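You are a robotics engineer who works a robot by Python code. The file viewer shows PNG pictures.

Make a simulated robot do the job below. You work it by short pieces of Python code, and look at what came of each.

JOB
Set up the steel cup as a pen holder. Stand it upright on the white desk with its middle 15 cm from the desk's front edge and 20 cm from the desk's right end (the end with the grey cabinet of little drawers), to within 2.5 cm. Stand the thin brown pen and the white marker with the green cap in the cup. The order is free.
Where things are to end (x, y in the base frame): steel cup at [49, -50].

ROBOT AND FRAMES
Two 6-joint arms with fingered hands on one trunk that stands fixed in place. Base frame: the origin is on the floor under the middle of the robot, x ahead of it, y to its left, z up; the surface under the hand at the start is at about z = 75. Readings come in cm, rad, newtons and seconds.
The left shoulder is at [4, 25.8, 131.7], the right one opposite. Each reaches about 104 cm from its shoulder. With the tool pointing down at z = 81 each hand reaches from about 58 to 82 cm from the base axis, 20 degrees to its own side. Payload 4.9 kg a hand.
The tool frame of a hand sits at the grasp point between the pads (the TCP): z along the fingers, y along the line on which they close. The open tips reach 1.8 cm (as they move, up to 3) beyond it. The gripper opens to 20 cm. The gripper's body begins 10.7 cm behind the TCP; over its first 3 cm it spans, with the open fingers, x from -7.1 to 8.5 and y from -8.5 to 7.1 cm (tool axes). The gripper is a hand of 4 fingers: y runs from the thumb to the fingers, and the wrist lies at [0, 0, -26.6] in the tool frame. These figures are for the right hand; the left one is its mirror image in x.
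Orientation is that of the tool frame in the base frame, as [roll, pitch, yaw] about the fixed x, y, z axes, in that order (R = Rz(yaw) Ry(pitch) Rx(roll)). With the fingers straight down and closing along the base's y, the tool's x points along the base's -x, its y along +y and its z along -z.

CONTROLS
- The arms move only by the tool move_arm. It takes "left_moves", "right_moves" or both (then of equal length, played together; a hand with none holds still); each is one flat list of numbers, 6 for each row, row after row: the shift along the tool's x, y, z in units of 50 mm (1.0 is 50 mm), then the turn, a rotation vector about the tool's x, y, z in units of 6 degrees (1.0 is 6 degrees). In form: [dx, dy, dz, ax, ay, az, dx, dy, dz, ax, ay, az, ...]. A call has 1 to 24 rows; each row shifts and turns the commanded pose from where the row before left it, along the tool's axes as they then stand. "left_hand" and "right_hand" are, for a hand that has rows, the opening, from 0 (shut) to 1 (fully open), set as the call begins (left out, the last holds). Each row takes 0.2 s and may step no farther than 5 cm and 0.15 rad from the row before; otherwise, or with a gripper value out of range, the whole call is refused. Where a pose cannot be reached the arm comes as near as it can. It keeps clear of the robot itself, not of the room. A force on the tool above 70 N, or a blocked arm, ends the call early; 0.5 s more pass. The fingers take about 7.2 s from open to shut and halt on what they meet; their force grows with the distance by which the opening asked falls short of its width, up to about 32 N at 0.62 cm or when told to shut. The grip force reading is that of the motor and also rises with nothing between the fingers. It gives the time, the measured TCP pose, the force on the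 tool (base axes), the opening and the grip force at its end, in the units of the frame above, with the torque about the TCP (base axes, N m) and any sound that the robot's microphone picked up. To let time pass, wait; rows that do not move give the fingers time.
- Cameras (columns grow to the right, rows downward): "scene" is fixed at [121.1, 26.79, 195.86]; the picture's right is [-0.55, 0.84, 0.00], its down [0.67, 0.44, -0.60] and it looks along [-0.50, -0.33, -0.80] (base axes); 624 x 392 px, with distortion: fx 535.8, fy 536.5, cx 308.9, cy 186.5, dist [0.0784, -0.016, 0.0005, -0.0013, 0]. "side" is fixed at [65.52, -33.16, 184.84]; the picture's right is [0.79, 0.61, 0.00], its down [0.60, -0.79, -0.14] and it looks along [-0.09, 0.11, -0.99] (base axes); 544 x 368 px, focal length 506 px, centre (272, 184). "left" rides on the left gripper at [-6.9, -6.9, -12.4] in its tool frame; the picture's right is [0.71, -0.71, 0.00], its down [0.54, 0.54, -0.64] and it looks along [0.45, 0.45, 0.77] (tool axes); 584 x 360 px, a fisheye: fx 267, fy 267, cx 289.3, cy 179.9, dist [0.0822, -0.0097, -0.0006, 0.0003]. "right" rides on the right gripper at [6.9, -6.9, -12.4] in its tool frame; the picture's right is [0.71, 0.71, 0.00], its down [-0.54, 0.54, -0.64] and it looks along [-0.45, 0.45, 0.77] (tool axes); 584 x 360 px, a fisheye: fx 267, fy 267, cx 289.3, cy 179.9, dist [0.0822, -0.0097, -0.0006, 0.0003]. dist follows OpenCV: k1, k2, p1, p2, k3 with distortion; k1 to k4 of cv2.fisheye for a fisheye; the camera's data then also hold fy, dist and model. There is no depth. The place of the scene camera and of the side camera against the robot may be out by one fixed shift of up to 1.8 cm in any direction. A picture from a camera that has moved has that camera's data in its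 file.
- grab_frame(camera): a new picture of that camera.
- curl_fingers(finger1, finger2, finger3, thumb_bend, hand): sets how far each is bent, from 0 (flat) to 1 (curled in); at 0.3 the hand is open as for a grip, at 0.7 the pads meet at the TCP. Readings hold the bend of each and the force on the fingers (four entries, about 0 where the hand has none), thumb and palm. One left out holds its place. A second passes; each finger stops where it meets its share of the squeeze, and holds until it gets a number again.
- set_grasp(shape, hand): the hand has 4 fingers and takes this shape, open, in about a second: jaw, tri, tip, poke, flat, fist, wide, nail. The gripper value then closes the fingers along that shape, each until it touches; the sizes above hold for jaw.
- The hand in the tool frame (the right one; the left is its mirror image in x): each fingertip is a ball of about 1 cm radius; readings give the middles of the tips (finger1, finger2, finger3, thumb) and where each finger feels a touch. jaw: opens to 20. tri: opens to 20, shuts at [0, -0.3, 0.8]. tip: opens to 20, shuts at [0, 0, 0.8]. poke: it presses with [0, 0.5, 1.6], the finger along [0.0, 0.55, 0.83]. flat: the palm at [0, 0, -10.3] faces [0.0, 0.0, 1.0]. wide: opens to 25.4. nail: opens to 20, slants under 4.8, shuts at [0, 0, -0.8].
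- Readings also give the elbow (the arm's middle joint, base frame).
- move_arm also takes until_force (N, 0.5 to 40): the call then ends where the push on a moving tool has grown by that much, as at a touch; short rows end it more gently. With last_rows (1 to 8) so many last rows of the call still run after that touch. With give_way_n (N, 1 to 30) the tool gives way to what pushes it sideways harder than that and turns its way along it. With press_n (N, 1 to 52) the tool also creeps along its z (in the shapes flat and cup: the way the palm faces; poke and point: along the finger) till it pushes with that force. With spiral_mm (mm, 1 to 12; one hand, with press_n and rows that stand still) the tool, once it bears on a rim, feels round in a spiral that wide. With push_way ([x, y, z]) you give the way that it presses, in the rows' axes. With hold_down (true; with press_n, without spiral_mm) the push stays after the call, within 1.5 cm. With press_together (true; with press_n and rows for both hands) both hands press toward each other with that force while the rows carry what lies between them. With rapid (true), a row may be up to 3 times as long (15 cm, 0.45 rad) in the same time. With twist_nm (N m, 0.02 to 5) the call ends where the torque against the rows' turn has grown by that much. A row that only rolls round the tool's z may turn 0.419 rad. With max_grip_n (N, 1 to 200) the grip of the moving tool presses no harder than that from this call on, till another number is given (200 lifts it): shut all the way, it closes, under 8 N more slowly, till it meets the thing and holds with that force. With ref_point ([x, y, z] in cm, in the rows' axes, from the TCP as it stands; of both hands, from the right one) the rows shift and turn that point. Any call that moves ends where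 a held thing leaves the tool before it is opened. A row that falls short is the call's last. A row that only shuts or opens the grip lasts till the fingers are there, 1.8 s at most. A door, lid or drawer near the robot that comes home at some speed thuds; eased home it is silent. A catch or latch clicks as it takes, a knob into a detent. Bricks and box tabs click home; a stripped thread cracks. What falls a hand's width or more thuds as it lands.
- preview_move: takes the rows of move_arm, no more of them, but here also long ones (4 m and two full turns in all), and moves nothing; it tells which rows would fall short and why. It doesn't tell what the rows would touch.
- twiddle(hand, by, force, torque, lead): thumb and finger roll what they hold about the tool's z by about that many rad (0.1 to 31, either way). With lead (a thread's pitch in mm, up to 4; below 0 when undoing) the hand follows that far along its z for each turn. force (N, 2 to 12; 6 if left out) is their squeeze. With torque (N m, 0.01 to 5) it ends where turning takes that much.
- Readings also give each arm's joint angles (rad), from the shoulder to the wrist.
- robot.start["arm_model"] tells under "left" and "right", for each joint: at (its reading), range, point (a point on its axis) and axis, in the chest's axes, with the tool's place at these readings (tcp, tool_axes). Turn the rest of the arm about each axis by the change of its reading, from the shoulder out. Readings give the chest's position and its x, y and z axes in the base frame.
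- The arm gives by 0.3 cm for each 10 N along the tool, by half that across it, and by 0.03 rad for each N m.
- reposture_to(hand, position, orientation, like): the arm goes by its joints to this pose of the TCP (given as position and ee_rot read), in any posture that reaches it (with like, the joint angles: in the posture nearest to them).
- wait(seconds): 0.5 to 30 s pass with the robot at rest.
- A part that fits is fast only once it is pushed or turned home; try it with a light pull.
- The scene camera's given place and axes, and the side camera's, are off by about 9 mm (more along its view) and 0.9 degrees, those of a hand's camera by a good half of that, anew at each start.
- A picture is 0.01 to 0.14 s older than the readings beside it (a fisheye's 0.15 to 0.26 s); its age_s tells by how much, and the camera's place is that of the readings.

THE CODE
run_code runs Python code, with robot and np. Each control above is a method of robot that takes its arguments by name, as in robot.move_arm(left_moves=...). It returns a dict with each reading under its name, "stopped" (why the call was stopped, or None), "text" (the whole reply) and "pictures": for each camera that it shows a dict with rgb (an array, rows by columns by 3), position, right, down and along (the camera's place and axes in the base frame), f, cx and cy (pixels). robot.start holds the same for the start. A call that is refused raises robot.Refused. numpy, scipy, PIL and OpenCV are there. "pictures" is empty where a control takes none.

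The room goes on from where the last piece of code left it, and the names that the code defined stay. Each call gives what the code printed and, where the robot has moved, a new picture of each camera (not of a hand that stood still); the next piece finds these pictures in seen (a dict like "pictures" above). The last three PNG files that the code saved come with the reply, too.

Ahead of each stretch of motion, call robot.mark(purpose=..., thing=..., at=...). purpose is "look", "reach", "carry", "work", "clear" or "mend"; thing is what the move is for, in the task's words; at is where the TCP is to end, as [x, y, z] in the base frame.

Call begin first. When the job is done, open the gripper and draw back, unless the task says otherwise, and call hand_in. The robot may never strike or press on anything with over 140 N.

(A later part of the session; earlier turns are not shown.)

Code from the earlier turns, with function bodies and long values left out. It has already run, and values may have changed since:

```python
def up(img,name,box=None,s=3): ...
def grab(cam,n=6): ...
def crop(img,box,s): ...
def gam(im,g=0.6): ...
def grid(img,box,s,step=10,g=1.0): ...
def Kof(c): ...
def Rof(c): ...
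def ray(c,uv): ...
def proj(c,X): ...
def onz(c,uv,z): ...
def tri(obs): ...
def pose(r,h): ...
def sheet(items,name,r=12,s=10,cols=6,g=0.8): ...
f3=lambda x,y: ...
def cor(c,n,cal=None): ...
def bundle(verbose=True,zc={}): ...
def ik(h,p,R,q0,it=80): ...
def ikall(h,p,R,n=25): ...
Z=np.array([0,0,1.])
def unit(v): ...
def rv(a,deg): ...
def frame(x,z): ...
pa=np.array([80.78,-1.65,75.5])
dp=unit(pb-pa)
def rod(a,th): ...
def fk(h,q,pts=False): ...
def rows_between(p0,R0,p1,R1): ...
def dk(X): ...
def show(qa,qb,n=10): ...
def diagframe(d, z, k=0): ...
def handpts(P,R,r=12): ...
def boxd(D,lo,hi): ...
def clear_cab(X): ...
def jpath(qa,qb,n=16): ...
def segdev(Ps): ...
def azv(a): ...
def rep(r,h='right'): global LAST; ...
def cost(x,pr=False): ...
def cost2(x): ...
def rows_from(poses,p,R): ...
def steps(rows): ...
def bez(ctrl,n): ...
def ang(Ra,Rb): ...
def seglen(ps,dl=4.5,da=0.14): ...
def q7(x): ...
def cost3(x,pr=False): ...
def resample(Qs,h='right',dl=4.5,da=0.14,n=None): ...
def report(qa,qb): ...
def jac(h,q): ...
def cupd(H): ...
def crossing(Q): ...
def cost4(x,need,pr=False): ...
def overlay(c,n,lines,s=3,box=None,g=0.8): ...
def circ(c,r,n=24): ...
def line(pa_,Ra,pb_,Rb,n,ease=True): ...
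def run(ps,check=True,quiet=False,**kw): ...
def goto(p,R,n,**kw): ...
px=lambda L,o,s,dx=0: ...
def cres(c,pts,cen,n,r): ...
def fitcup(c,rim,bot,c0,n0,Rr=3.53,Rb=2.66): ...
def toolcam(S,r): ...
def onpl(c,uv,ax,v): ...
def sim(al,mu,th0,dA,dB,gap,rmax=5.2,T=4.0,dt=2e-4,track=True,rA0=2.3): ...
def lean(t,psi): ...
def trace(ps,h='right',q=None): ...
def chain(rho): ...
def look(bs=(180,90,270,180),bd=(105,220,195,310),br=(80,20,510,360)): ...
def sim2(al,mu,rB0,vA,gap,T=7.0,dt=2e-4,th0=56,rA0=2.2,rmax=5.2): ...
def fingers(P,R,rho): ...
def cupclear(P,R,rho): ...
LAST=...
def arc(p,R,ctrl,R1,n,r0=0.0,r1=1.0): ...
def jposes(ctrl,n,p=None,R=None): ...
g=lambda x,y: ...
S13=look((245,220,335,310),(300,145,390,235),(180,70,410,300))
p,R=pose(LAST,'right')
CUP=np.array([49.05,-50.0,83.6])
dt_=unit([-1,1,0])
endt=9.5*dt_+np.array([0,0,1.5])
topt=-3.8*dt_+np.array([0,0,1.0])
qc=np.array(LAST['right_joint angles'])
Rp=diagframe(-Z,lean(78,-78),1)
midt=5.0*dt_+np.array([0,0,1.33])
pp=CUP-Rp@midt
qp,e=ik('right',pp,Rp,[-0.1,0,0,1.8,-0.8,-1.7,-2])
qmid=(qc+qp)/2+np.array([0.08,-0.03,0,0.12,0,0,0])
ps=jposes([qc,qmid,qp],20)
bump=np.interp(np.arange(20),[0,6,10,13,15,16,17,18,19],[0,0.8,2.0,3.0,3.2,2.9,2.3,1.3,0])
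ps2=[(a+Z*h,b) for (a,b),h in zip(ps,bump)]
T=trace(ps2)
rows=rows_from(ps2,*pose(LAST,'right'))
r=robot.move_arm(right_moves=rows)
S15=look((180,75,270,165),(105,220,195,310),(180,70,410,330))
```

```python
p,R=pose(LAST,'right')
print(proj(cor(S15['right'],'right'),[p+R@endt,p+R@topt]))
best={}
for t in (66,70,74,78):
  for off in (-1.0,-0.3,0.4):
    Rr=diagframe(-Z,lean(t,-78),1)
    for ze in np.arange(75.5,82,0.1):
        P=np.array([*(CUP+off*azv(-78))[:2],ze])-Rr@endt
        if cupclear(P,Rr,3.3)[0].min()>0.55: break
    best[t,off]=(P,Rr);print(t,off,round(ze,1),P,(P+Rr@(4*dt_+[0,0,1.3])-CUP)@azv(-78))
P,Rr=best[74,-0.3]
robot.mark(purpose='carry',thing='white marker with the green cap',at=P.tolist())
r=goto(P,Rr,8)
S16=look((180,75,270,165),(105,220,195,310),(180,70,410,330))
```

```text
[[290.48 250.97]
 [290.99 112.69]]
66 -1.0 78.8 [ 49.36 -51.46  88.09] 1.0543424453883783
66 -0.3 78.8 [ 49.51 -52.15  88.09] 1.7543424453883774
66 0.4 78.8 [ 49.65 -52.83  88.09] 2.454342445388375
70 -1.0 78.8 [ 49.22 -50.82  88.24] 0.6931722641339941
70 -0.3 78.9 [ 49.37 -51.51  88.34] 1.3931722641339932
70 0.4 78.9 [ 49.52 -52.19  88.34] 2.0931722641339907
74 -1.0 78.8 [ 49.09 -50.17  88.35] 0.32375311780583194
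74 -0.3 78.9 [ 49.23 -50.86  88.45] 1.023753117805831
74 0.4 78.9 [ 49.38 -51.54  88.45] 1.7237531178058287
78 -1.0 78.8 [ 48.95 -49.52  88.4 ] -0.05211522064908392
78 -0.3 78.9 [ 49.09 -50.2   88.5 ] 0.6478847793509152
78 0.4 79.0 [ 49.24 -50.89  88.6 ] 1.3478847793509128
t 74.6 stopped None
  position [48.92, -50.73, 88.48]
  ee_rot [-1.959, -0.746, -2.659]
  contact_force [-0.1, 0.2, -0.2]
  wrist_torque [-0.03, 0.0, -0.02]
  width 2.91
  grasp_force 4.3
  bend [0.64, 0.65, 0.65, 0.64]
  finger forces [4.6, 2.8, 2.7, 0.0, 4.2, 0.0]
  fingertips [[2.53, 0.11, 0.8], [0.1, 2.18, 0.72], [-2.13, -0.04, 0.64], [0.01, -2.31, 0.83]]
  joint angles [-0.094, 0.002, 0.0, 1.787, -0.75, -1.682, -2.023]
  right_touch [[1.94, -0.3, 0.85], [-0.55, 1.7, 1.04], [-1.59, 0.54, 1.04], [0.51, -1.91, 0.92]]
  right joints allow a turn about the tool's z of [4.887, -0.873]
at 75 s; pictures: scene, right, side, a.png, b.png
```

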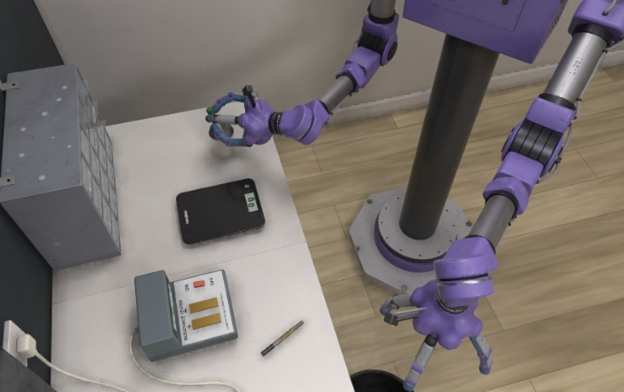

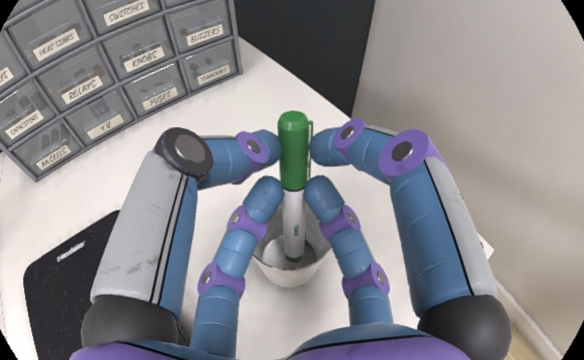

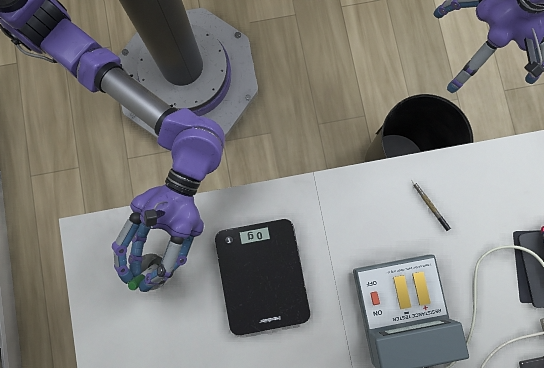

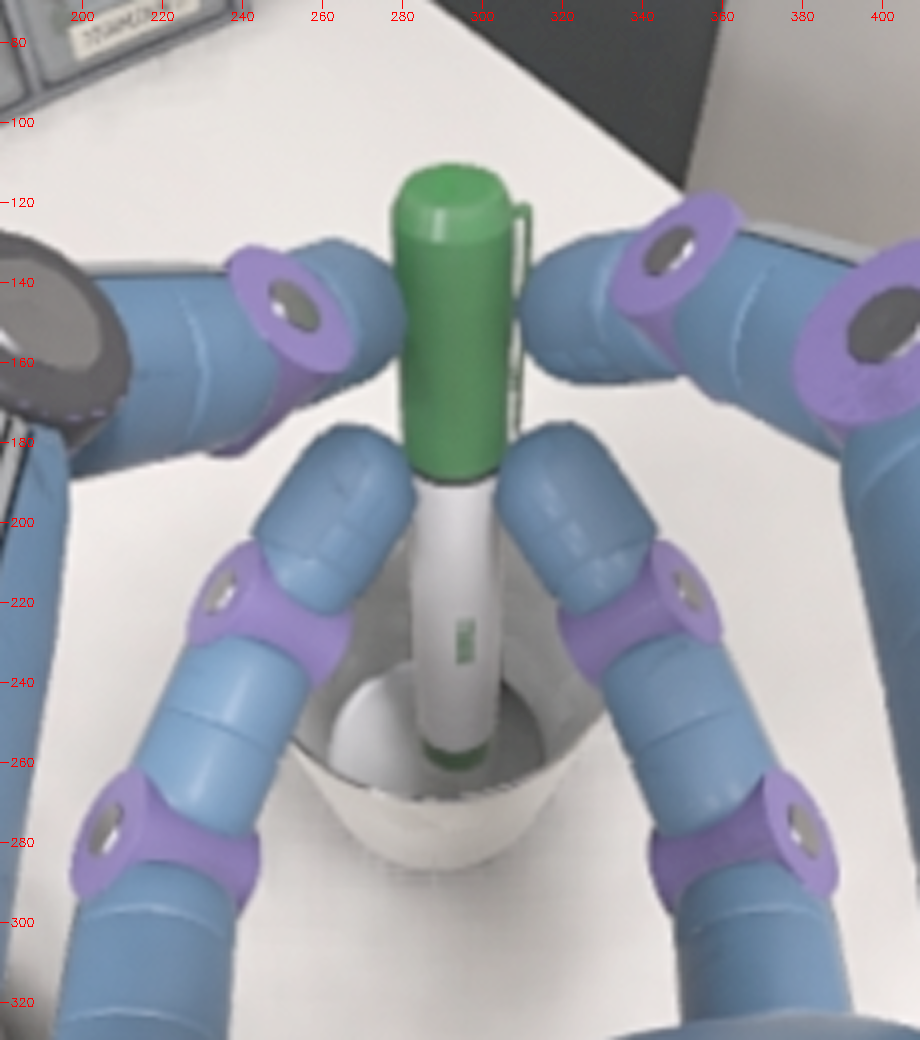

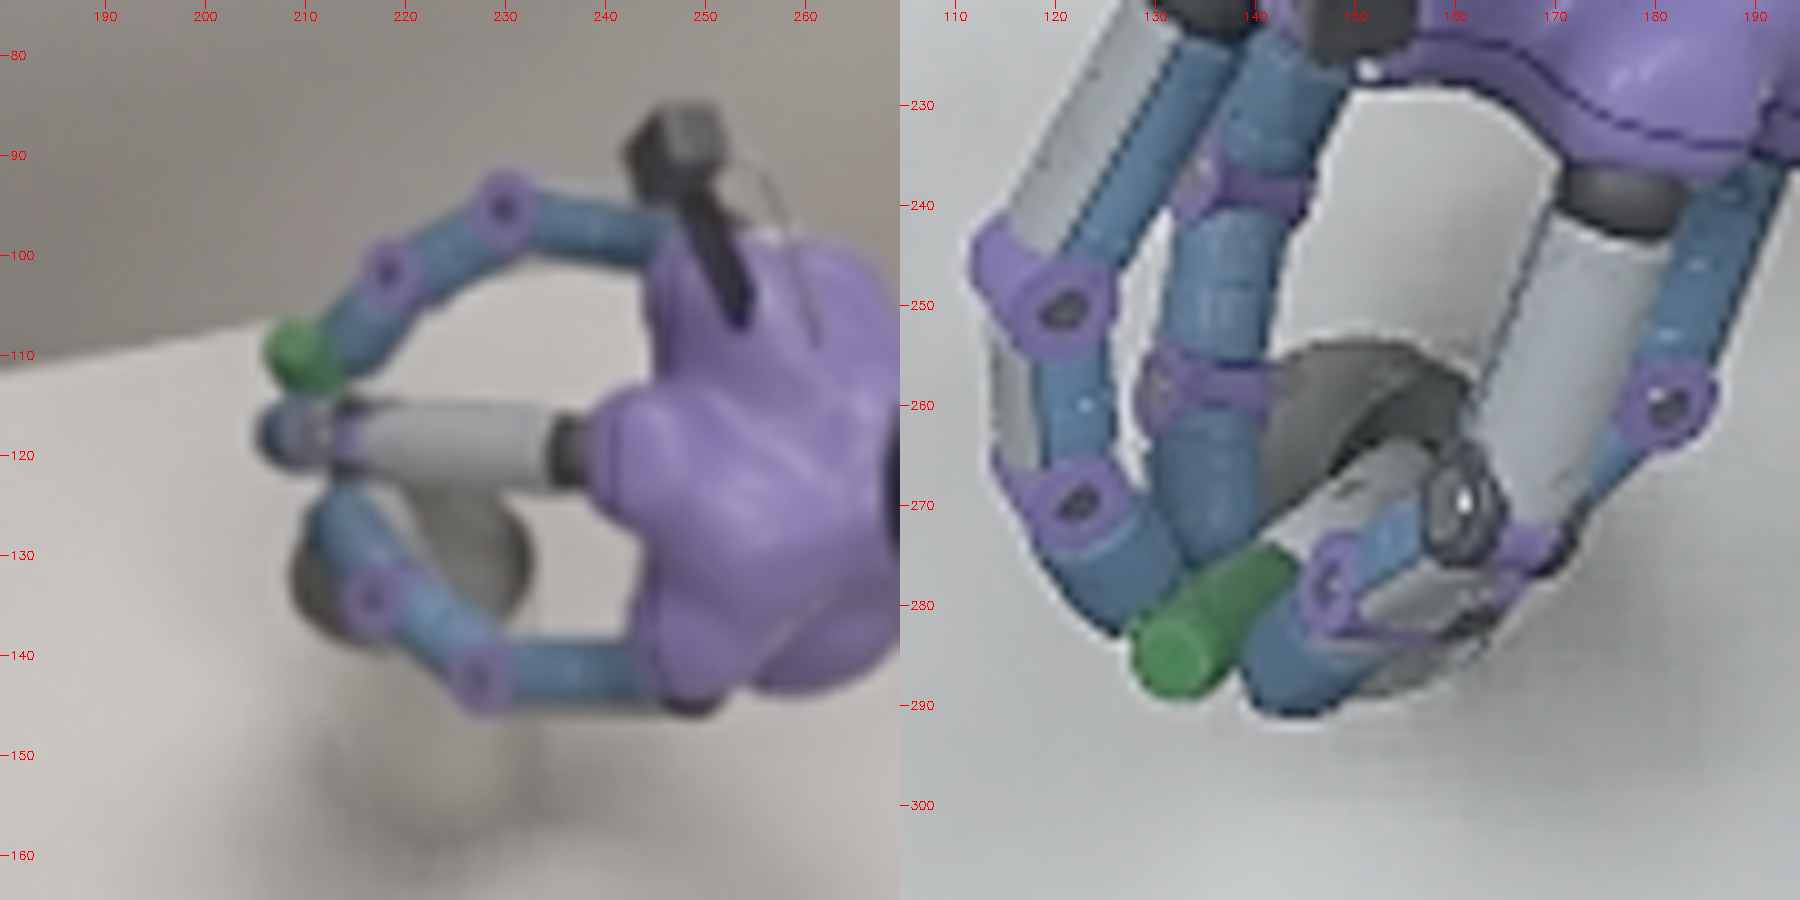

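```python
robot.mark(purpose='clear',thing='white marker with the green cap',at=[48,-45,91])
r=robot.move_arm(right_moves=[0]*6,right_hand=0.23);rep(r)
S17=look((180,75,270,165),(105,220,195,310),(180,70,410,330))
```

```text
t 75.6 stopped None
  position [48.92, -50.72, 88.5]
  ee_rot [-1.959, -0.746, -2.659]
  contact_force [0.1, -0.9, 0.3]
  wrist_torque [-0.01, 0.02, 0.0]
  width 4.7
  grasp_force 0.0
  bend [0.61, 0.61, 0.61, 0.61]
  finger forces [0.1, 0.0, 0.0, 0.0, 0.1, 0.0]
  fingertips [[3.29, -0.01, 0.83], [-0.04, 3.29, 0.81], [-3.23, 0.01, 0.82], [-0.09, -3.28, 0.76]]
  joint angles [-0.094, 0.002, 0.0, 1.789, -0.75, -1.682, -2.025]
  left_mean force [0.16, -0.09, -0.01]
  right_mean force [-0.37, -0.02, -0.05]
  right joints allow a turn about the tool's z of [4.887, -0.873]
at 76 s; pictures: scene, right, side, a.png, b.png
```

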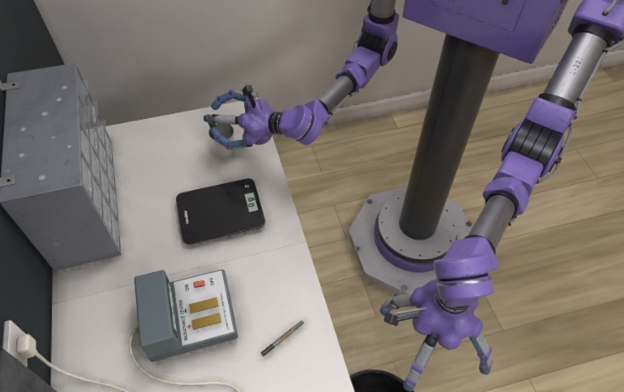

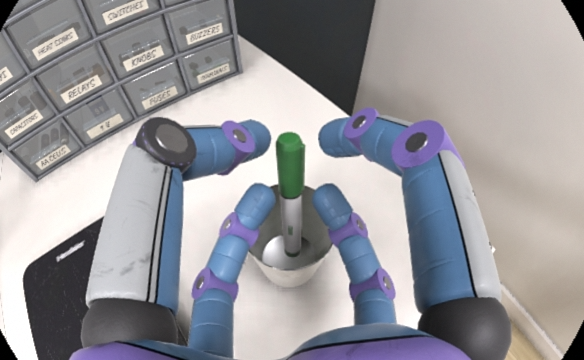

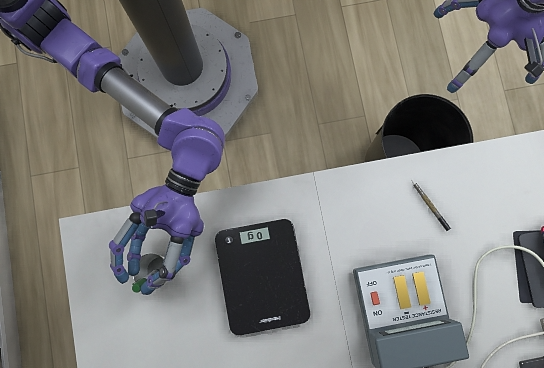

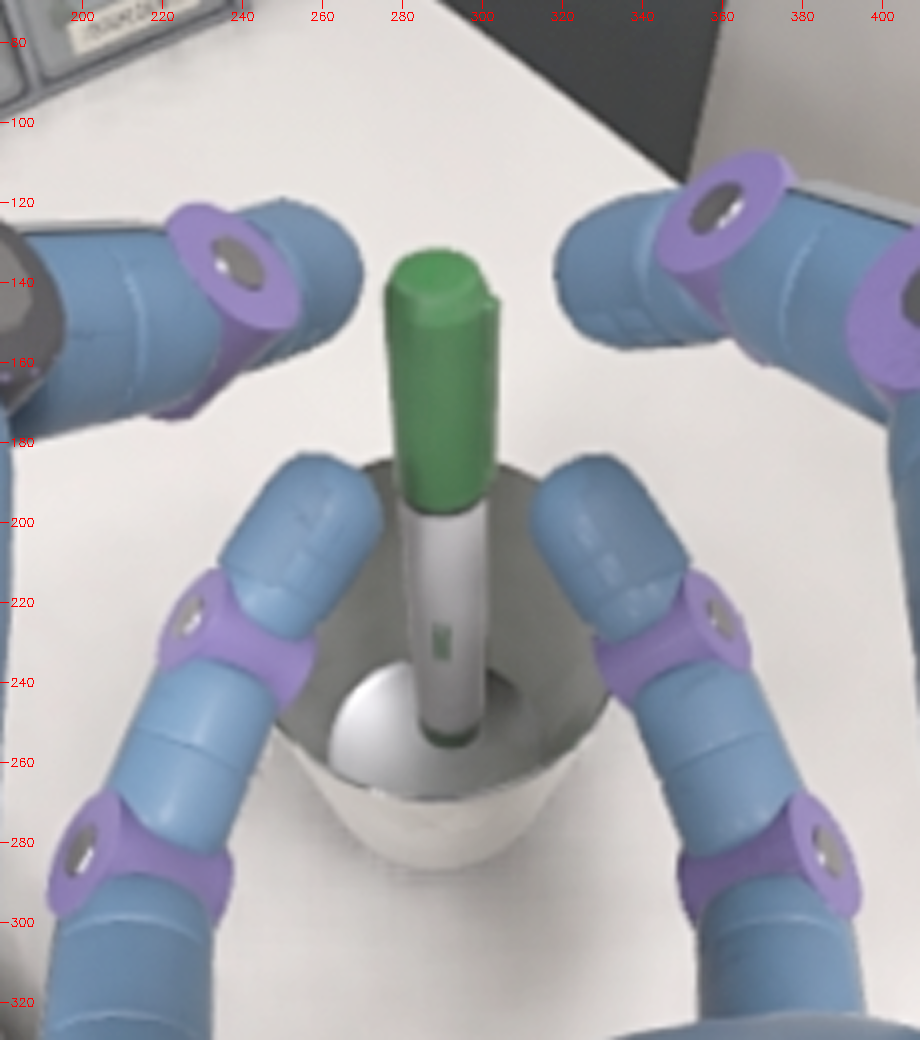

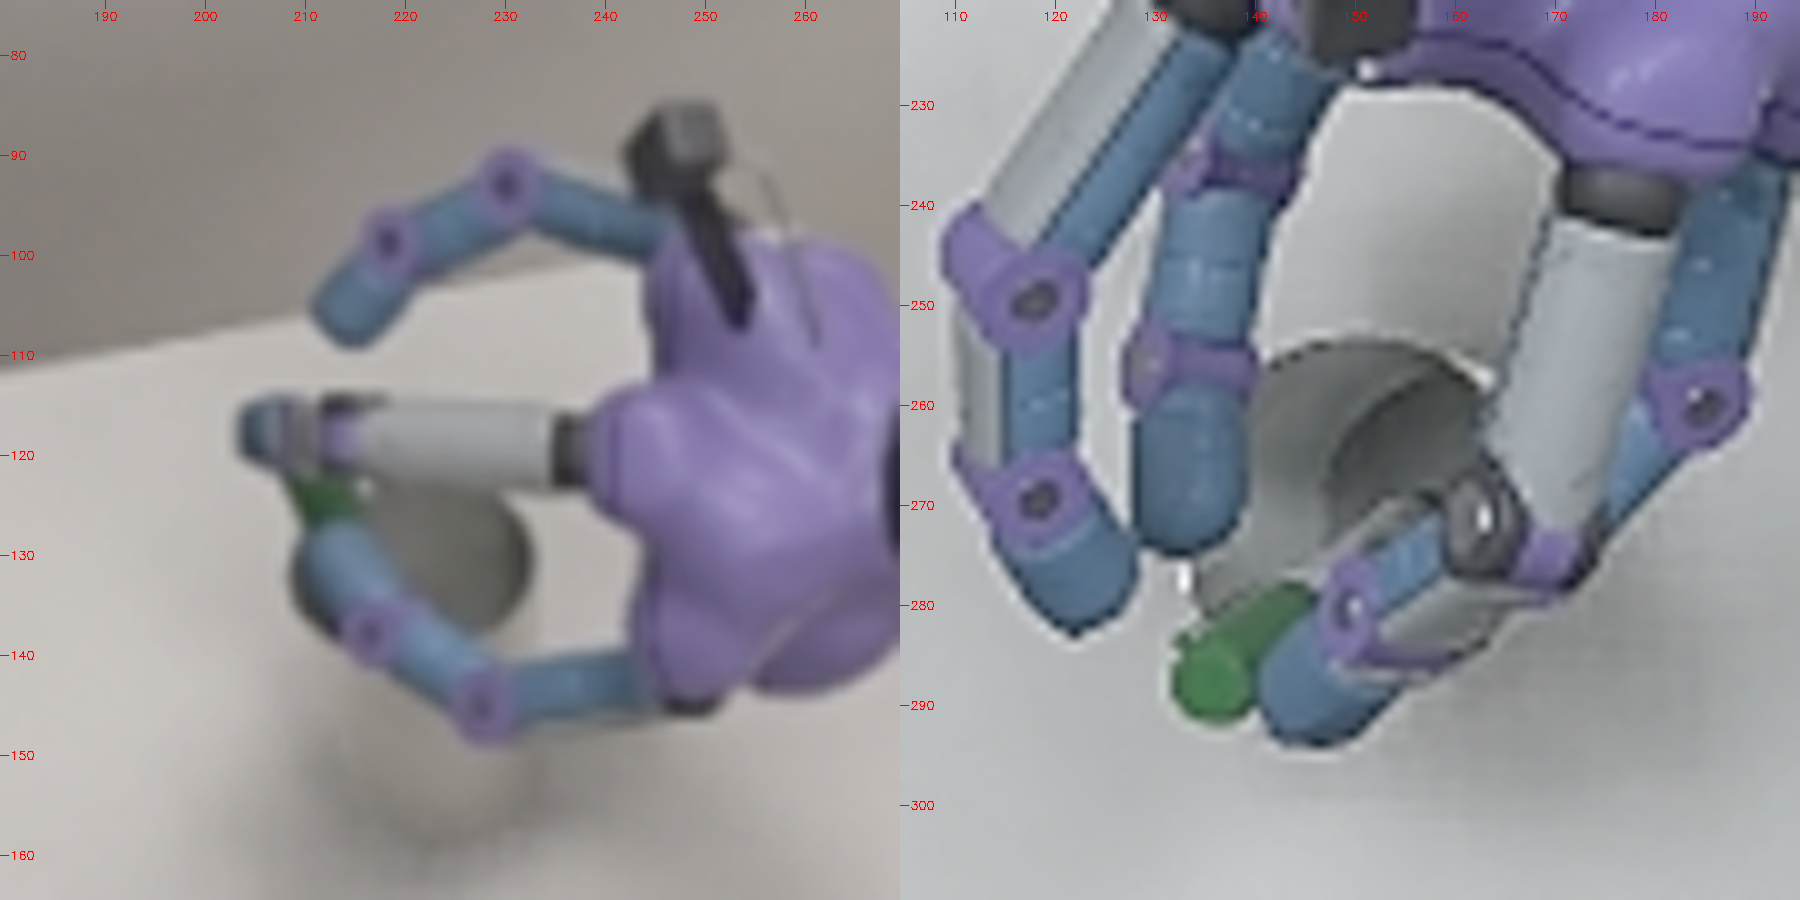

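```python
g=lambda x,y:px([(x,y)],(180,70),4)[0]
c=cor(S13['right'],'right');npn=np.cross(Z,dp)
for l,uv in [('up',g(380,829)),('lo',g(389,865)),('up2',g(478,800)),('lo2',g(490,830)),('up3',g(262,862)),('lo3',g(272,897))]:
    X=onz(c,uv,75.5);print(l,((X-pa)@dp).round(2),((X-pa)@npn).round(2))
o1,d1=ray(c,g(380,829));o2,d2=ray(c,g(389,865));print('dia',np.linalg.norm(d1-d2)*np.linalg.norm(onz(c,g(384,847),75.5)-o1))
def penpose(s,az,t,rho=2.0,h=1.0,lat=0):
    R=diagframe(azv(az),lean(t,az),1);X=pa+s*dp+lat*npn;X[2]=75+h
    return X-R@np.array([rho/2,-rho/2,0.8]),R
for s in (2.5,3,3.5):
  for az in (-13,-10,-7):
    print(s,az,[ (t,)+tuple(np.round(np.append(*ik('right',*penpose(s,az,t),[0.85,-0.33,0,0.5,-0.3,-0.9,0.1],200))[[1,3,7]],2).tolist()) for t in (36,39,42)])
```

```text
up 2.7 -0.78
lo 3.58 0.94
up2 -0.09 -0.73
lo2 0.39 0.7
up3 6.44 -0.84
lo3 7.53 0.95
dia 0.9523668334184393
2.5 -13 [(36, -0.36, 0.3, 0.01), (39, -0.37, 0.44, 0.0), (42, -0.38, 0.51, 0.0)]
2.5 -10 [(36, -0.35, 0.41, 0.0), (39, -0.36, 0.51, 0.01), (42, -0.37, 0.57, 0.0)]
2.5 -7 [(36, -0.35, 0.48, 0.0), (39, -0.36, 0.56, 0.0), (42, -0.37, 0.62, 0.0)]
3 -13 [(36, -0.35, 0.17, 0.15), (39, -0.36, 0.36, 0.01), (42, -0.37, 0.45, 0.0)]
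3 -10 [(36, -0.35, 0.32, 0.0), (39, -0.36, 0.45, 0.0), (42, -0.37, 0.53, 0.0)]
3 -7 [(36, -0.34, 0.41, 0.0), (39, -0.35, 0.51, 0.0), (42, -0.36, 0.58, 0.0)]
3.5 -13 [(36, -0.34, 0.07, 0.54), (39, -0.35, 0.17, 0.01), (42, -0.37, 0.38, 0.01)]
3.5 -10 [(36, -0.34, 0.17, 0.12), (39, -0.35, 0.38, 0.0), (42, -0.36, 0.47, 0.0)]
3.5 -7 [(36, -0.33, 0.31, 0.0), (39, -0.34, 0.46, 0.01), (42, -0.35, 0.54, 0.01)]
at 76 s; pictures: none, as the robot has not moved
```

```python
p,R=pose(LAST,'right');qc=np.array(LAST['right_joint angles'])
Ppre,Rpen=penpose(2.8,-11,39,2.3,3.3)
qpp,e=ik('right',Ppre,Rpen,[0.85,-0.33,0,0.5,-0.3,-0.9,0.1],200);print(qpp,e)
pb_=p-4*azv(-78)+2*Z;qb,e=ik('right',pb_,R,qc);qb2,e=ik('right',p-11*azv(-78)+5*Z,R,qc)
ps=line(p,R,pb_,R,3,False)+jposes([qb,qb2,(qb+2*qpp)/3+[0.03,0,0,0.1,0,0,0],qpp],21)
for a,b in ps: print(a,b[:,2],cupclear(a,b,3.3)[0].min().round(1),cupclear(a,b,3.3)[1].round(1),(a+b@[6.9,-6.9,-12.4])[2].round(1))
rows=rows_from(ps,p,R);print(steps(rows));pv=robot.preview_move(right_moves=rows)['text'];print(pv)
```

```text
[ 0.79 -0.37  0.    0.59 -0.42 -0.99  0.17] 0.00036118697685757844
[ 48.64 -49.42  89.17] [ 0.2  -0.94 -0.28] 1.5 9.8 102.0
[ 48.37 -48.11  89.83] [ 0.2  -0.94 -0.28] 2.4 10.5 102.7
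[ 48.09 -46.81  90.5 ] [ 0.2  -0.94 -0.28] 3.3 11.2 103.3
[ 48.99 -44.4   90.56] [ 0.22 -0.93 -0.29] 3.8 11.1 103.5
[ 50.84 -42.63  89.96] [ 0.25 -0.91 -0.32] 3.9 10.2 103.0
[ 52.99 -40.96  89.18] [ 0.28 -0.89 -0.35] 5.1 9.3 102.3
[ 55.38 -39.23  88.33] [ 0.32 -0.87 -0.38] 7.1 8.2 101.4
[ 57.93 -37.38  87.45] [ 0.36 -0.84 -0.41] 8.6 7.3 100.2
[ 60.59 -35.41  86.57] [ 0.39 -0.8  -0.45] 10.8 6.4 98.9
[ 63.29 -33.31  85.74] [ 0.43 -0.76 -0.48] 13.4 5.7 97.4
[ 66.   -31.09  84.96] [ 0.47 -0.72 -0.51] 16.6 5.1 95.8
[ 68.64 -28.78  84.25] [ 0.5  -0.67 -0.54] 20.0 4.8 94.1
[ 71.17 -26.41  83.62] [ 0.53 -0.62 -0.57] 23.5 4.6 92.4
[ 73.55 -23.99  83.08] [ 0.56 -0.57 -0.6 ] 27.2 4.5 90.8
[ 75.73 -21.57  82.61] [ 0.58 -0.52 -0.63] 29.3 3.8 89.2
[ 77.69 -19.16  82.21] [ 0.6  -0.46 -0.65] 31.5 3.2 87.8
[ 79.4  -16.8   81.88] [ 0.62 -0.41 -0.67] 33.7 2.8 86.6
[ 80.85 -14.49  81.59] [ 0.63 -0.36 -0.69] 35.9 2.5 85.7
[ 82.03 -12.27  81.32] [ 0.63 -0.31 -0.71] 38.0 2.2 84.9
[ 82.95 -10.13  81.07] [ 0.63 -0.27 -0.73] 40.1 2.1 84.3
[83.61 -8.09 80.82] [ 0.63 -0.22 -0.74] 42.0 2.0 83.9
[84.02 -6.15 80.55] [ 0.63 -0.19 -0.75] 43.8 1.9 83.7
[84.21 -4.32 80.26] [ 0.62 -0.15 -0.77] 45.4 1.8 83.5
[84.2  -2.62 79.95] [ 0.62 -0.12 -0.78] 46.9 1.7 83.4
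(np.float64(3.579372502805647), np.float64(0.15571990880444217))
right hand would fall short: row 4, 5, 6, 7, 8, 9, 10, 11, 12, 13, 14, 15, 16, 17, 18, 19, 20, 21, 22, 23, 24 (row 4: the arm would meet the robot's body; short by 1.6 cm and 0.035 rad; no clear posture reaches the last pose from here)
right fingertips at the last pose, as now bent (base frame): [[83.7, -0.3, 77.7], [87.2, -1.0, 80.7], [86.3, -5.5, 80.6], [82.8, -4.9, 77.7]]
at 76 s; pictures: scene, side
```

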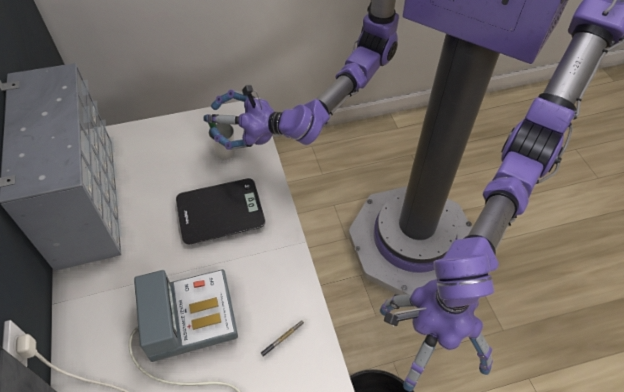

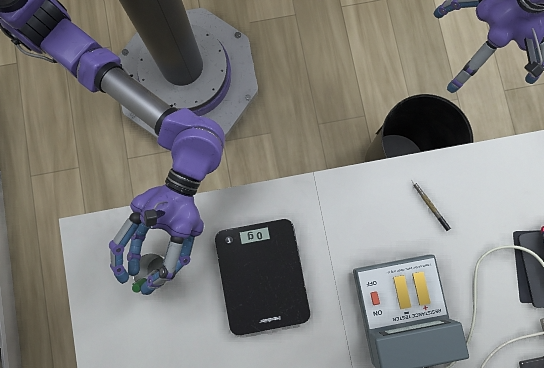

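```python
def probe(qs,via):
    ps=[]
    qq=qc
    for q in via:
        ps+=jpath(qq,np.array(q),4)[1:];qq=np.array(q)
    n0=len(ps);ps+=[fk('right',q) for q in qs]
    t=robot.preview_move(right_moves=rows_from(ps,p,R))['text'].split('\n')[0]
    return n0,t
for q1_,q4_ in [(0.0,1.7),(0.3,1.3),(0.55,1.0),(0.8,0.5),(0.95,0.3),(0.6,0.5)]:
    q2s=np.arange(-0.06,-0.39,-0.02)
    qs=[np.array([q1_,v,0,q4_,-0.4,-1.0,-0.5]) for v in q2s]
    n0,t=probe(qs,[[q1_,0,0,q4_,-0.4,-1.0,-0.5]])
    import re
    m=re.search(r'row (\d+)',t);print(q1_,q4_,q2s[int(m.group(1))-n0-1] if m else None,t[-150:])
```

```text
0.0 1.7 -0.18000000000000002 0.7 cm and 0.017 rad; no clear posture reaches the last pose from here; it does with the tool turned by [0.279, 0.401, 0.175] rad about the base axes)
0.3 1.3 -0.18000000000000002  1.1 cm and 0.017 rad; no clear posture reaches the last pose from here; it does with the tool turned by [0.244, 0.454, 0.14] rad about the base axes)
0.55 1.0 -0.26 1.2 cm and 0.017 rad; no clear posture reaches the last pose from here; it does with the tool turned by [0.367, 0.192, 0.332] rad about the base axes)
0.8 0.5 -0.32000000000000006 short: row 18, 19, 20, 21 (row 18: the arm would meet the robot's body; short by 0.4 cm and 0.0 rad; no clear posture reaches the last pose from here)
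0.95 0.3 -0.30000000000000004 ight hand would fall short: row 17, 21 (row 17: the arm is stretched; short by 1.1 cm and 0.017 rad; no clear posture reaches the last pose from here)
0.6 0.5 -0.28  16, 17, 18, 19, 20, 21 (row 16: the arm would meet the robot's body; short by 2.2 cm and 0.017 rad; no clear posture reaches the last pose from here)
at 76 s; pictures: scene, side
```

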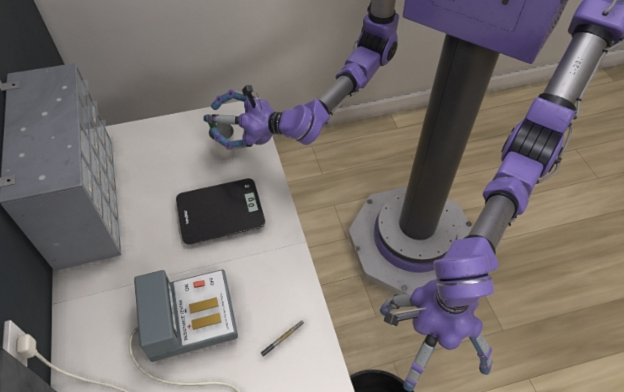

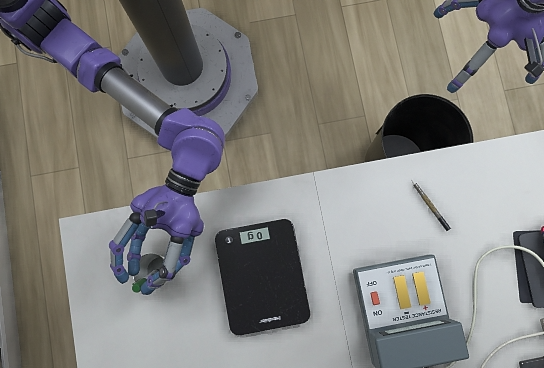

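```python
via=jpath(qc,np.array([0.7,-0.15,0,0.8,-0.3,-1.1,-0.3]),4)[1:]
for s in (2.3,2.8):
  for az in (-11,-7,-3,1,5):
    for t in (34,37,40):
        A=penpose(s,az,t,2.2,3.3);B_=penpose(s,az,t,2.0,0.7)
        q,e=ik('right',*B_,[0.85,-0.33,0,0.5,-0.3,-0.9,0.1],200)
        tx=robot.preview_move(right_moves=rows_from(via+[(A[0]+[-1,-4,1],A[1]),A,B_],p,R))['text'].split('\n')[0]
        print(s,az,t,q[[0,1,3]],tx[:130].replace('right hand would fall short',''))
```

```text
2.3 -11 34 [ 0.97 -0.35  0.24] : row 5, 6, 7 (row 5: the arm would meet the robot's body; short by 4.0 cm and 0.087 rad; no clear post
2.3 -11 37 [ 0.86 -0.36  0.42] : row 5, 6, 7 (row 5: the arm would meet the robot's body; short by 5.5 cm and 0.122 rad; no clear post
2.3 -11 40 [ 0.79 -0.37  0.51] : row 5, 6, 7 (row 5: the arm would meet the robot's body; short by 6.8 cm and 0.157 rad; no clear post
2.3 -7 34 [ 0.89 -0.34  0.4 ] : row 5, 6, 7 (row 5: the arm would meet the robot's body; short by 3.4 cm and 0.07 rad; another postur
2.3 -7 37 [ 0.81 -0.35  0.51] : row 5, 6, 7 (row 5: the arm would meet the robot's body; short by 5.0 cm and 0.122 rad; no clear post
2.3 -7 40 [ 0.75 -0.36  0.59] : row 5, 6, 7 (row 5: the arm would meet the robot's body; short by 6.3 cm and 0.14 rad; no clear postu
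2.3 -3 34 [ 0.85 -0.33  0.47] : row 5, 6, 7 (row 5: the arm would meet the robot's body; short by 2.8 cm and 0.052 rad; no clear post
2.3 -3 37 [ 0.78 -0.34  0.57] : row 5, 6, 7 (row 5: the arm would meet the robot's body; short by 4.6 cm and 0.087 rad; no clear post
2.3 -3 40 [ 0.72 -0.35  0.64] : row 5, 6, 7 (row 5: the arm would meet the robot's body; short by 5.8 cm and 0.122 rad; no clear post
2.3 1 34 [ 0.82 -0.32  0.52] : row 5, 6, 7 (row 5: the arm would meet the robot's body; short by 1.9 cm and 0.035 rad; another postu
2.3 1 37 [ 0.76 -0.33  0.61] : row 5, 6, 7 (row 5: the arm would meet the robot's body; short by 3.7 cm and 0.07 rad; no clear postu
2.3 1 40 [ 0.7  -0.34  0.68] : row 5, 6, 7 (row 5: the arm would meet the robot's body; short by 5.1 cm and 0.122 rad; no clear post
2.3 5 34 [ 0.8  -0.31  0.56] : row 5, 6, 7 (row 5: the arm would meet the robot's body; short by 0.4 cm and 0.017 rad; another postu
2.3 5 37 [ 0.74 -0.32  0.65] : row 5, 6, 7 (row 5: the arm would meet the robot's body; short by 2.7 cm and 0.052 rad; no clear post
2.3 5 40 [ 0.69 -0.32  0.71] : row 5, 6, 7 (row 5: the arm would meet the robot's body; short by 4.2 cm and 0.087 rad; no clear post
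2.8 -11 34 [ 1.   -0.34  0.2 ] : row 5, 6, 7 (row 5: the arm would meet the robot's body; short by 2.9 cm and 0.07 rad; no clear postu
2.8 -11 37 [ 0.91 -0.35  0.34] : row 5, 6, 7 (row 5: the arm would meet the robot's body; short by 4.6 cm and 0.105 rad; another postu
2.8 -11 40 [ 0.83 -0.36  0.46] : row 5, 6, 7 (row 5: the arm would meet the robot's body; short by 6.1 cm and 0.14 rad; no clear postu
2.8 -7 34 [ 0.95 -0.33  0.29] : row 5, 6, 7 (row 5: the arm would meet the robot's body; short by 2.4 cm and 0.052 rad; no clear post
2.8 -7 37 [ 0.84 -0.35  0.45] : row 5, 6, 7 (row 5: the arm would meet the robot's body; short by 4.2 cm and 0.087 rad; no clear post
2.8 -7 40 [ 0.78 -0.35  0.54] : row 5, 6, 7 (row 5: the arm would meet the robot's body; short by 5.6 cm and 0.122 rad; no clear post
2.8 -3 34 [ 0.89 -0.33  0.4 ] : row 5, 6, 7 (row 5: the arm would meet the robot's body; short by 1.7 cm and 0.035 rad; another postu
2.8 -3 37 [ 0.81 -0.33  0.52] : row 5, 6, 7 (row 5: the arm would meet the robot's body; short by 3.7 cm and 0.07 rad; no clear postu
2.8 -3 40 [ 0.75 -0.34  0.6 ] : row 5, 6, 7 (row 5: the arm would meet the robot's body; short by 5.0 cm and 0.105 rad; no clear post
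2.8 1 34 [ 0.86 -0.32  0.47] : row 5, 6, 7 (row 5: the arm would meet the robot's body; short by 0.6 cm and 0.017 rad; another postu
2.8 1 37 [ 0.78 -0.32  0.57] : row 5, 6, 7 (row 5: the arm would meet the robot's body; short by 2.7 cm and 0.052 rad; no clear post
2.8 1 40 [ 0.72 -0.33  0.64] : row 5, 6, 7 (row 5: the arm would meet the robot's body; short by 4.2 cm and 0.087 rad; no clear post
2.8 5 34 [ 0.84 -0.3   0.51] : row 6 (row 6: the arm would meet the robot's body; short by 2.6 cm and 0.0 rad; another posture of th
2.8 5 37 [ 0.77 -0.31  0.6 ] : row 5, 6, 7 (row 5: the arm would meet the robot's body; short by 1.4 cm and 0.035 rad; no clear post
2.8 5 40 [ 0.71 -0.32  0.68] : row 5, 6, 7 (row 5: the arm would meet the robot's body; short by 3.3 cm and 0.07 rad; no clear postu
at 76 s; pictures: scene, side
```

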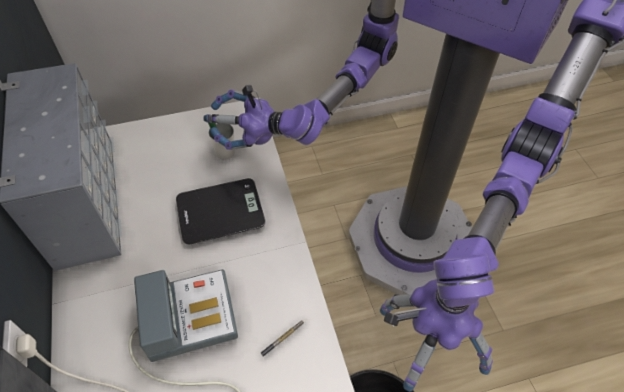

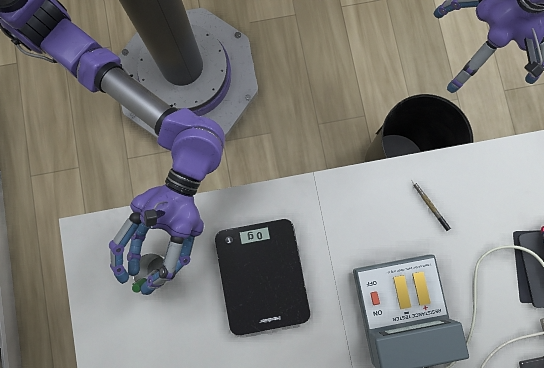

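```python
via=jpath(qc,np.array([0.85,-0.2,0,0.55,-0.1,-1.1,-0.3]),4)[1:]
for s in (2.2,2.7):
  for az in (5,9,13):
    for t in (31,33,35):
        A=penpose(s,az,t,3.0,2.8,-0.3);B_=penpose(s,az,t,3.0,0.9,-0.3)
        qa_,e=ik('right',*A,[0.85,-0.33,0,0.5,-0.3,-0.9,0.1],200);q,e=ik('right',*B_,qa_,200)
        tx=robot.preview_move(right_moves=rows_from(via+[A,B_],p,R))['text'].split('\n')[0]
        print(s,az,t,qa_[[0,1,3]],q[[0,1,3]],tx[:125].replace('right hand would fall short',''))
print()
for az in (-3,0,3):
    for t in (33,36):
        A=penpose(3.2,az,t,2.2,2.5,-3);B_=penpose(3.2,az,t,2.0,0.8,-3)
        qa_,e=ik('right',*A,[0.85,-0.33,0,0.5,-0.3,-0.9,0.1],200);q,e=ik('right',*B_,qa_,200)
        tx=robot.preview_move(right_moves=rows_from(via+[A,B_],p,R))['text'].split('\n')[0]
        print(az,t,qa_[[0,1,3]],q[[0,1,3]],tx[:125].replace('right hand would fall short',''))
```

```text
2.2 5 31 [ 0.86 -0.31  0.54] [ 0.91 -0.3   0.42] every row is in reach
2.2 5 33 [ 0.81 -0.31  0.62] [ 0.84 -0.3   0.52] every row is in reach
2.2 5 35 [ 0.77 -0.32  0.68] [ 0.79 -0.31  0.59] : row 5 (row 5: the arm would meet the robot's body; short by 0.8 cm and 0.017 rad; another postur
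2.2 9 31 [ 0.85 -0.3   0.56] [ 0.89 -0.29  0.45] every row is in reach
2.2 9 33 [ 0.8  -0.3   0.64] [ 0.83 -0.29  0.54] every row is in reach
2.2 9 35 [ 0.76 -0.31  0.7 ] [ 0.78 -0.3   0.61] every row is in reach
2.2 13 31 [ 0.85 -0.29  0.57] [ 0.89 -0.28  0.46] every row is in reach
2.2 13 33 [ 0.8  -0.29  0.65] [ 0.83 -0.28  0.55] every row is in reach
2.2 13 35 [ 0.76 -0.29  0.71] [ 0.78 -0.28  0.62] every row is in reach
2.7 5 31 [ 0.9  -0.3   0.49] [ 0.96 -0.29  0.32] every row is in reach
2.7 5 33 [ 0.84 -0.31  0.57] [ 0.88 -0.3   0.45] every row is in reach
2.7 5 35 [ 0.79 -0.31  0.64] [ 0.82 -0.3   0.54] every row is in reach
2.7 9 31 [ 0.89 -0.29  0.51] [ 0.94 -0.28  0.36] every row is in reach
2.7 9 33 [ 0.83 -0.3   0.59] [ 0.87 -0.29  0.48] every row is in reach
2.7 9 35 [ 0.78 -0.3   0.66] [ 0.81 -0.29  0.56] every row is in reach
2.7 13 31 [ 0.88 -0.28  0.52] [ 0.93 -0.27  0.38] every row is in reach
2.7 13 33 [ 0.83 -0.28  0.6 ] [ 0.86 -0.28  0.5 ] every row is in reach
2.7 13 35 [ 0.78 -0.29  0.67] [ 0.81 -0.28  0.58] every row is in reach

-3 33 [ 0.78 -0.3   0.66] [ 0.8  -0.3   0.58] every row is in reach
-3 36 [ 0.73 -0.31  0.73] [ 0.74 -0.3   0.66] : row 5, 6 (row 5: the arm would meet the robot's body; short by 0.9 cm and 0.017 rad; no clear po
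0 33 [ 0.77 -0.29  0.68] [ 0.79 -0.29  0.61] every row is in reach
0 36 [ 0.71 -0.3   0.75] [ 0.73 -0.29  0.69] : row 5 (row 5: the arm would meet the robot's body; short by 0.5 cm and 0.017 rad; another postur
3 33 [ 0.76 -0.28  0.7 ] [ 0.78 -0.28  0.63] every row is in reach
3 36 [ 0.71 -0.29  0.77] [ 0.72 -0.28  0.71] every row is in reach
at 76 s; pictures: scene, side
```

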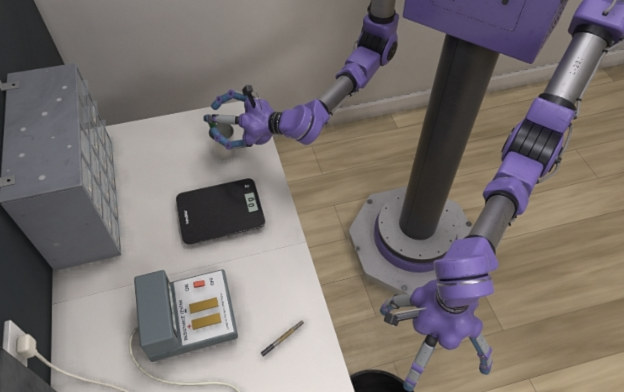

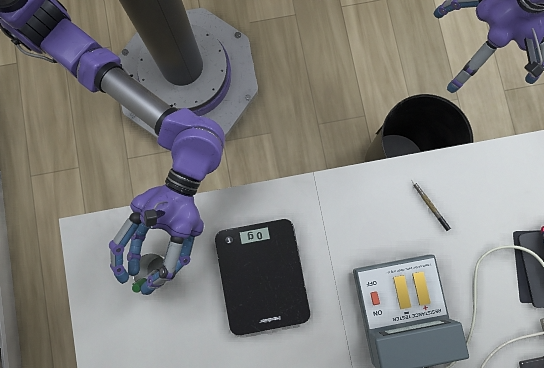

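```python
Ppre,Rpen=penpose(2.7,5,33,2.7,3.0,-0.1)
qpp,e=ik('right',Ppre,Rpen,[0.85,-0.33,0,0.5,-0.3,-0.9,0.1],200);print(qpp,e)
pb_=p-3.2*azv(-78)+2*Z;qb,e=ik('right',pb_,R,qc);qb2,e=ik('right',p-6*azv(-78)+6*Z+[5,0,0],R,qc)
ps=line(p,R,pb_,R,3,False)+jposes([qb,qb2,(qb+2*qpp)/3+[0.08,0.02,0,0.1,0,0,0],qpp],21)
for (a,b),q in zip(ps,trace(ps)): print(a,q[:2],cupclear(a,b,3.3)[0].min().round(1),cupclear(a,b,3.3)[1].round(1),(a+b@[6.9,-6.9,-12.4])[2].round(1))
rows=rows_from(ps,p,R);print(steps(rows));pv=robot.preview_move(right_moves=rows)['text'];print(pv)
assert 'every row' in pv and min(cupclear(a,b,3.3)[0].min() for a,b in ps)>1.2
robot.mark(purpose='reach',thing='thin brown pen',at=penpose(2.7,5,33,2.7,1.1)[0].tolist())
r=robot.move_arm(right_moves=rows,right_hand=0.175);rep(r);print(Ppre)
S18=look((245,280,335,370),(380,150,470,240),(180,70,410,300))
```

```text
[ 0.83 -0.31  0.    0.58 -0.06 -1.03 -0.29] 0.0015988109447847903
[ 48.7  -49.68  89.17] [-0.1  -0.04] 1.4 9.8 102.0
[ 48.48 -48.63  89.83] [-0.11 -0.07] 2.3 10.5 102.7
[ 48.25 -47.59  90.5 ] [-0.11 -0.11] 3.1 11.2 103.3
[ 50.5  -46.49  90.86] [-0.06 -0.13] 3.3 11.4 103.9
[ 53.11 -45.27  90.37] [-0.01 -0.15] 3.1 10.8 103.6
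[ 55.76 -43.94  89.64] [ 0.04 -0.16] 4.2 9.9 103.1
[ 58.49 -42.45  88.81] [ 0.09 -0.17] 6.7 8.9 102.3
[ 61.27 -40.77  87.93] [ 0.14 -0.18] 8.5 8.0 101.3
[ 64.07 -38.9   87.06] [ 0.19 -0.19] 10.3 7.1 100.1
[ 66.85 -36.83  86.22] [ 0.24 -0.2 ] 12.9 6.4 98.8
[ 69.55 -34.58  85.44] [ 0.29 -0.2 ] 15.7 5.8 97.4
[ 72.12 -32.16  84.72] [ 0.34 -0.21] 18.8 5.5 95.9
[ 74.53 -29.6   84.09] [ 0.4  -0.22] 22.2 5.1 94.4
[ 76.74 -26.93  83.54] [ 0.45 -0.23] 25.7 4.9 92.9
[ 78.71 -24.2   83.07] [ 0.5  -0.23] 29.4 4.6 91.5
[ 80.43 -21.43  82.67] [ 0.54 -0.24] 32.3 4.0 90.1
[ 81.86 -18.67  82.32] [ 0.59 -0.25] 34.4 3.5 89.0
[ 83.02 -15.95  82.  ] [ 0.64 -0.26] 36.4 3.1 87.9
[ 83.89 -13.31  81.69] [ 0.68 -0.27] 38.3 2.8 87.1
[ 84.48 -10.79  81.36] [ 0.72 -0.28] 40.1 2.6 86.4
[84.81 -8.41 81.01] [ 0.75 -0.29] 41.8 2.4 85.9
[84.9  -6.21 80.62] [ 0.78 -0.29] 43.3 2.1 85.4
[84.78 -4.21 80.18] [ 0.81 -0.3 ] 44.7 1.9 85.1
[84.49 -2.44 79.71] [ 0.83 -0.31] 45.9 1.6 84.8
(np.float64(3.604828949527803), np.float64(0.14626604880270333))
right hand would fall short: row 7, 8, 9, 10, 11, 12, 13, 14, 15, 16, 17, 18, 19, 20, 21 (row 7: the arm would meet the robot's body; short by 2.9 cm and 0.105 rad; another posture of the arm reaches the last pose)
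right fingertips at the last pose, as now bent (base frame): [[83.1, -0.5, 77.7], [87.0, -0.1, 80.2], [87.4, -4.7, 80.2], [83.5, -5.1, 77.7]]
Traceback (most recent call last):
  File "code63", line 8, in <module>
    assert 'every row' in pv and min(cupclear(a,b,3.3)[0].min() for a,b in ps)>1.2
           ^^^^^^^^^^^^^^^^^^^^^^^^^^^^^^^^^^^^^^^^^^^^^^^^^^^^^^^^^^^^^^^^^^^^^^^
AssertionError
at 76 s; pictures: scene, side
```

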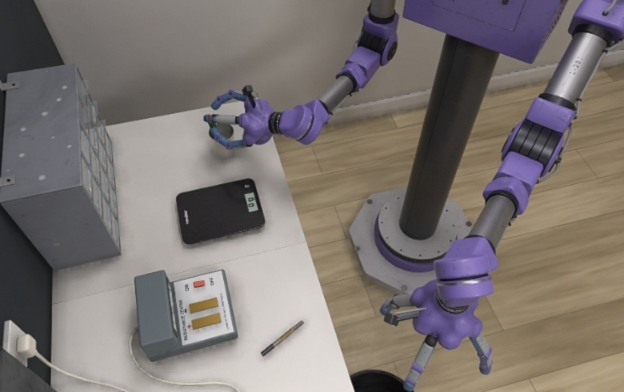

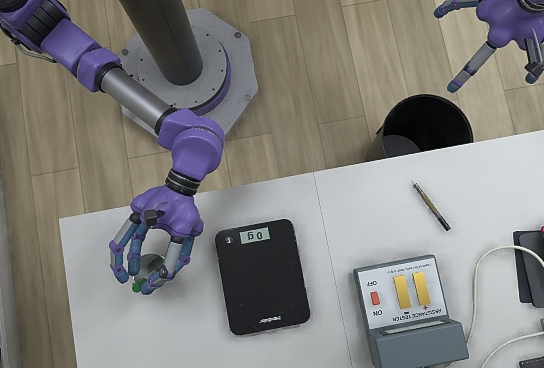

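```python
def obst(a,b,rho=3.3,extra=()):
    X=np.vstack([fingers(a,b,rho).reshape(-1,3),[a+b@[6.9,-6.9,-12.4]]]+[[a+b@e_] for e_ in extra]);D=dk(X)
    return round(float(min(boxd(D,[58,21,70],[78,42,80]),boxd(D,[58,32,70],[78,42,86]),boxd(D,[32,8,70],[49,31,77.2]))-1.2),1)
c1_=qb2.copy();c1_[1]=-0.13;c2_=(qb+2*qpp)/3+[0.17,0,0,0.1,0.25,-0.1,0];c2_[1]=-0.11
ps=line(p,R,pb_,R,2,False)+jposes([qb,c1_,c2_,qpp],22)
for (a,b),q in zip(ps,trace(ps)): print(a,q[:2],cupclear(a,b,3.3)[0].min().round(1),cupclear(a,b,3.3)[1].round(1),obst(a,b))
rows=rows_from(ps,p,R);print(steps(rows));pv=robot.preview_move(right_moves=rows)['text'];print(pv)
assert 'every row' in pv and min(cupclear(a,b,3.3)[0].min() for a,b in ps)>1.2 and min(obst(a,b) for a,b in ps)>2.5
robot.mark(purpose='reach',thing='thin brown pen',at=penpose(2.7,5,33,2.7,1.1)[0].tolist())
r=robot.move_arm(right_moves=rows,right_hand=0.175);rep(r);print(Ppre)
S18=look((245,280,335,370),(380,150,470,240),(180,70,410,300))
```

```text
[ 48.59 -49.15  89.5 ] [-0.1  -0.05] 1.8 10.2 9.1
[ 48.25 -47.59  90.5 ] [-0.11 -0.11] 3.1 11.2 9.6
[ 50.5  -47.15  91.2 ] [-0.06 -0.11] 3.4 11.7 10.1
[ 53.12 -46.42  90.92] [-0.01 -0.12] 3.1 11.3 10.1
[ 55.73 -45.54  90.37] [ 0.05 -0.12] 3.6 10.6 9.3
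[ 58.37 -44.5   89.69] [ 0.1  -0.12] 5.5 9.8 7.9
[ 61.06 -43.29  88.97] [ 0.15 -0.12] 8.1 9.0 6.8
[ 63.77 -41.88  88.23] [ 0.2  -0.13] 9.3 8.3 6.1
[ 66.46 -40.28  87.51] [ 0.25 -0.13] 11.2 7.6 5.4
[ 69.09 -38.49  86.83] [ 0.3  -0.14] 13.3 7.1 4.9
[ 71.64 -36.52  86.21] [ 0.35 -0.14] 15.8 6.8 4.6
[ 74.05 -34.37  85.66] [ 0.4  -0.15] 18.7 6.6 4.4
[ 76.3  -32.06  85.17] [ 0.45 -0.15] 21.8 6.4 3.8
[ 78.36 -29.61  84.75] [ 0.5  -0.16] 25.1 6.2 1.6
[ 80.2  -27.04  84.37] [ 0.55 -0.17] 28.5 5.8 1.2
[ 81.79 -24.37  84.03] [ 0.59 -0.18] 31.5 5.3 0.3
[ 83.13 -21.62  83.69] [ 0.63 -0.19] 33.5 4.9 0.3
[ 84.19 -18.81  83.35] [ 0.67 -0.21] 35.3 4.5 1.3
[ 84.96 -15.96  82.95] [ 0.71 -0.22] 37.2 4.1 1.0
[ 85.43 -13.1   82.49] [ 0.74 -0.24] 39.1 3.8 1.1
[ 85.61 -10.23  81.93] [ 0.77 -0.26] 40.9 3.3 2.4
[85.47 -7.38 81.24] [ 0.8  -0.27] 42.8 2.8 3.2
[85.06 -4.7  80.47] [ 0.82 -0.29] 44.5 2.2 4.8
[84.49 -2.44 79.71] [ 0.83 -0.31] 45.9 1.6 6.2
(np.float64(3.2800032331669824), np.float64(0.139917536091041))
every row is in reach
right fingertips at the last pose, as now bent (base frame): [[83.1, -0.5, 77.6], [87.0, -0.1, 80.2], [87.3, -4.7, 80.1], [83.5, -5.1, 77.6]]
Traceback (most recent call last):
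  File "code64", line 9, in <module>
    assert 'every row' in pv and min(cupclear(a,b,3.3)[0].min() for a,b in ps)>1.2 and min(obst(a,b) for a,b in ps)>2.5
           ^^^^^^^^^^^^^^^^^^^^^^^^^^^^^^^^^^^^^^^^^^^^^^^^^^^^^^^^^^^^^^^^^^^^^^^^^^^^^^^^^^^^^^^^^^^^^^^^^^^^^^^^^^^^
AssertionError
at 76 s; pictures: scene, side
```

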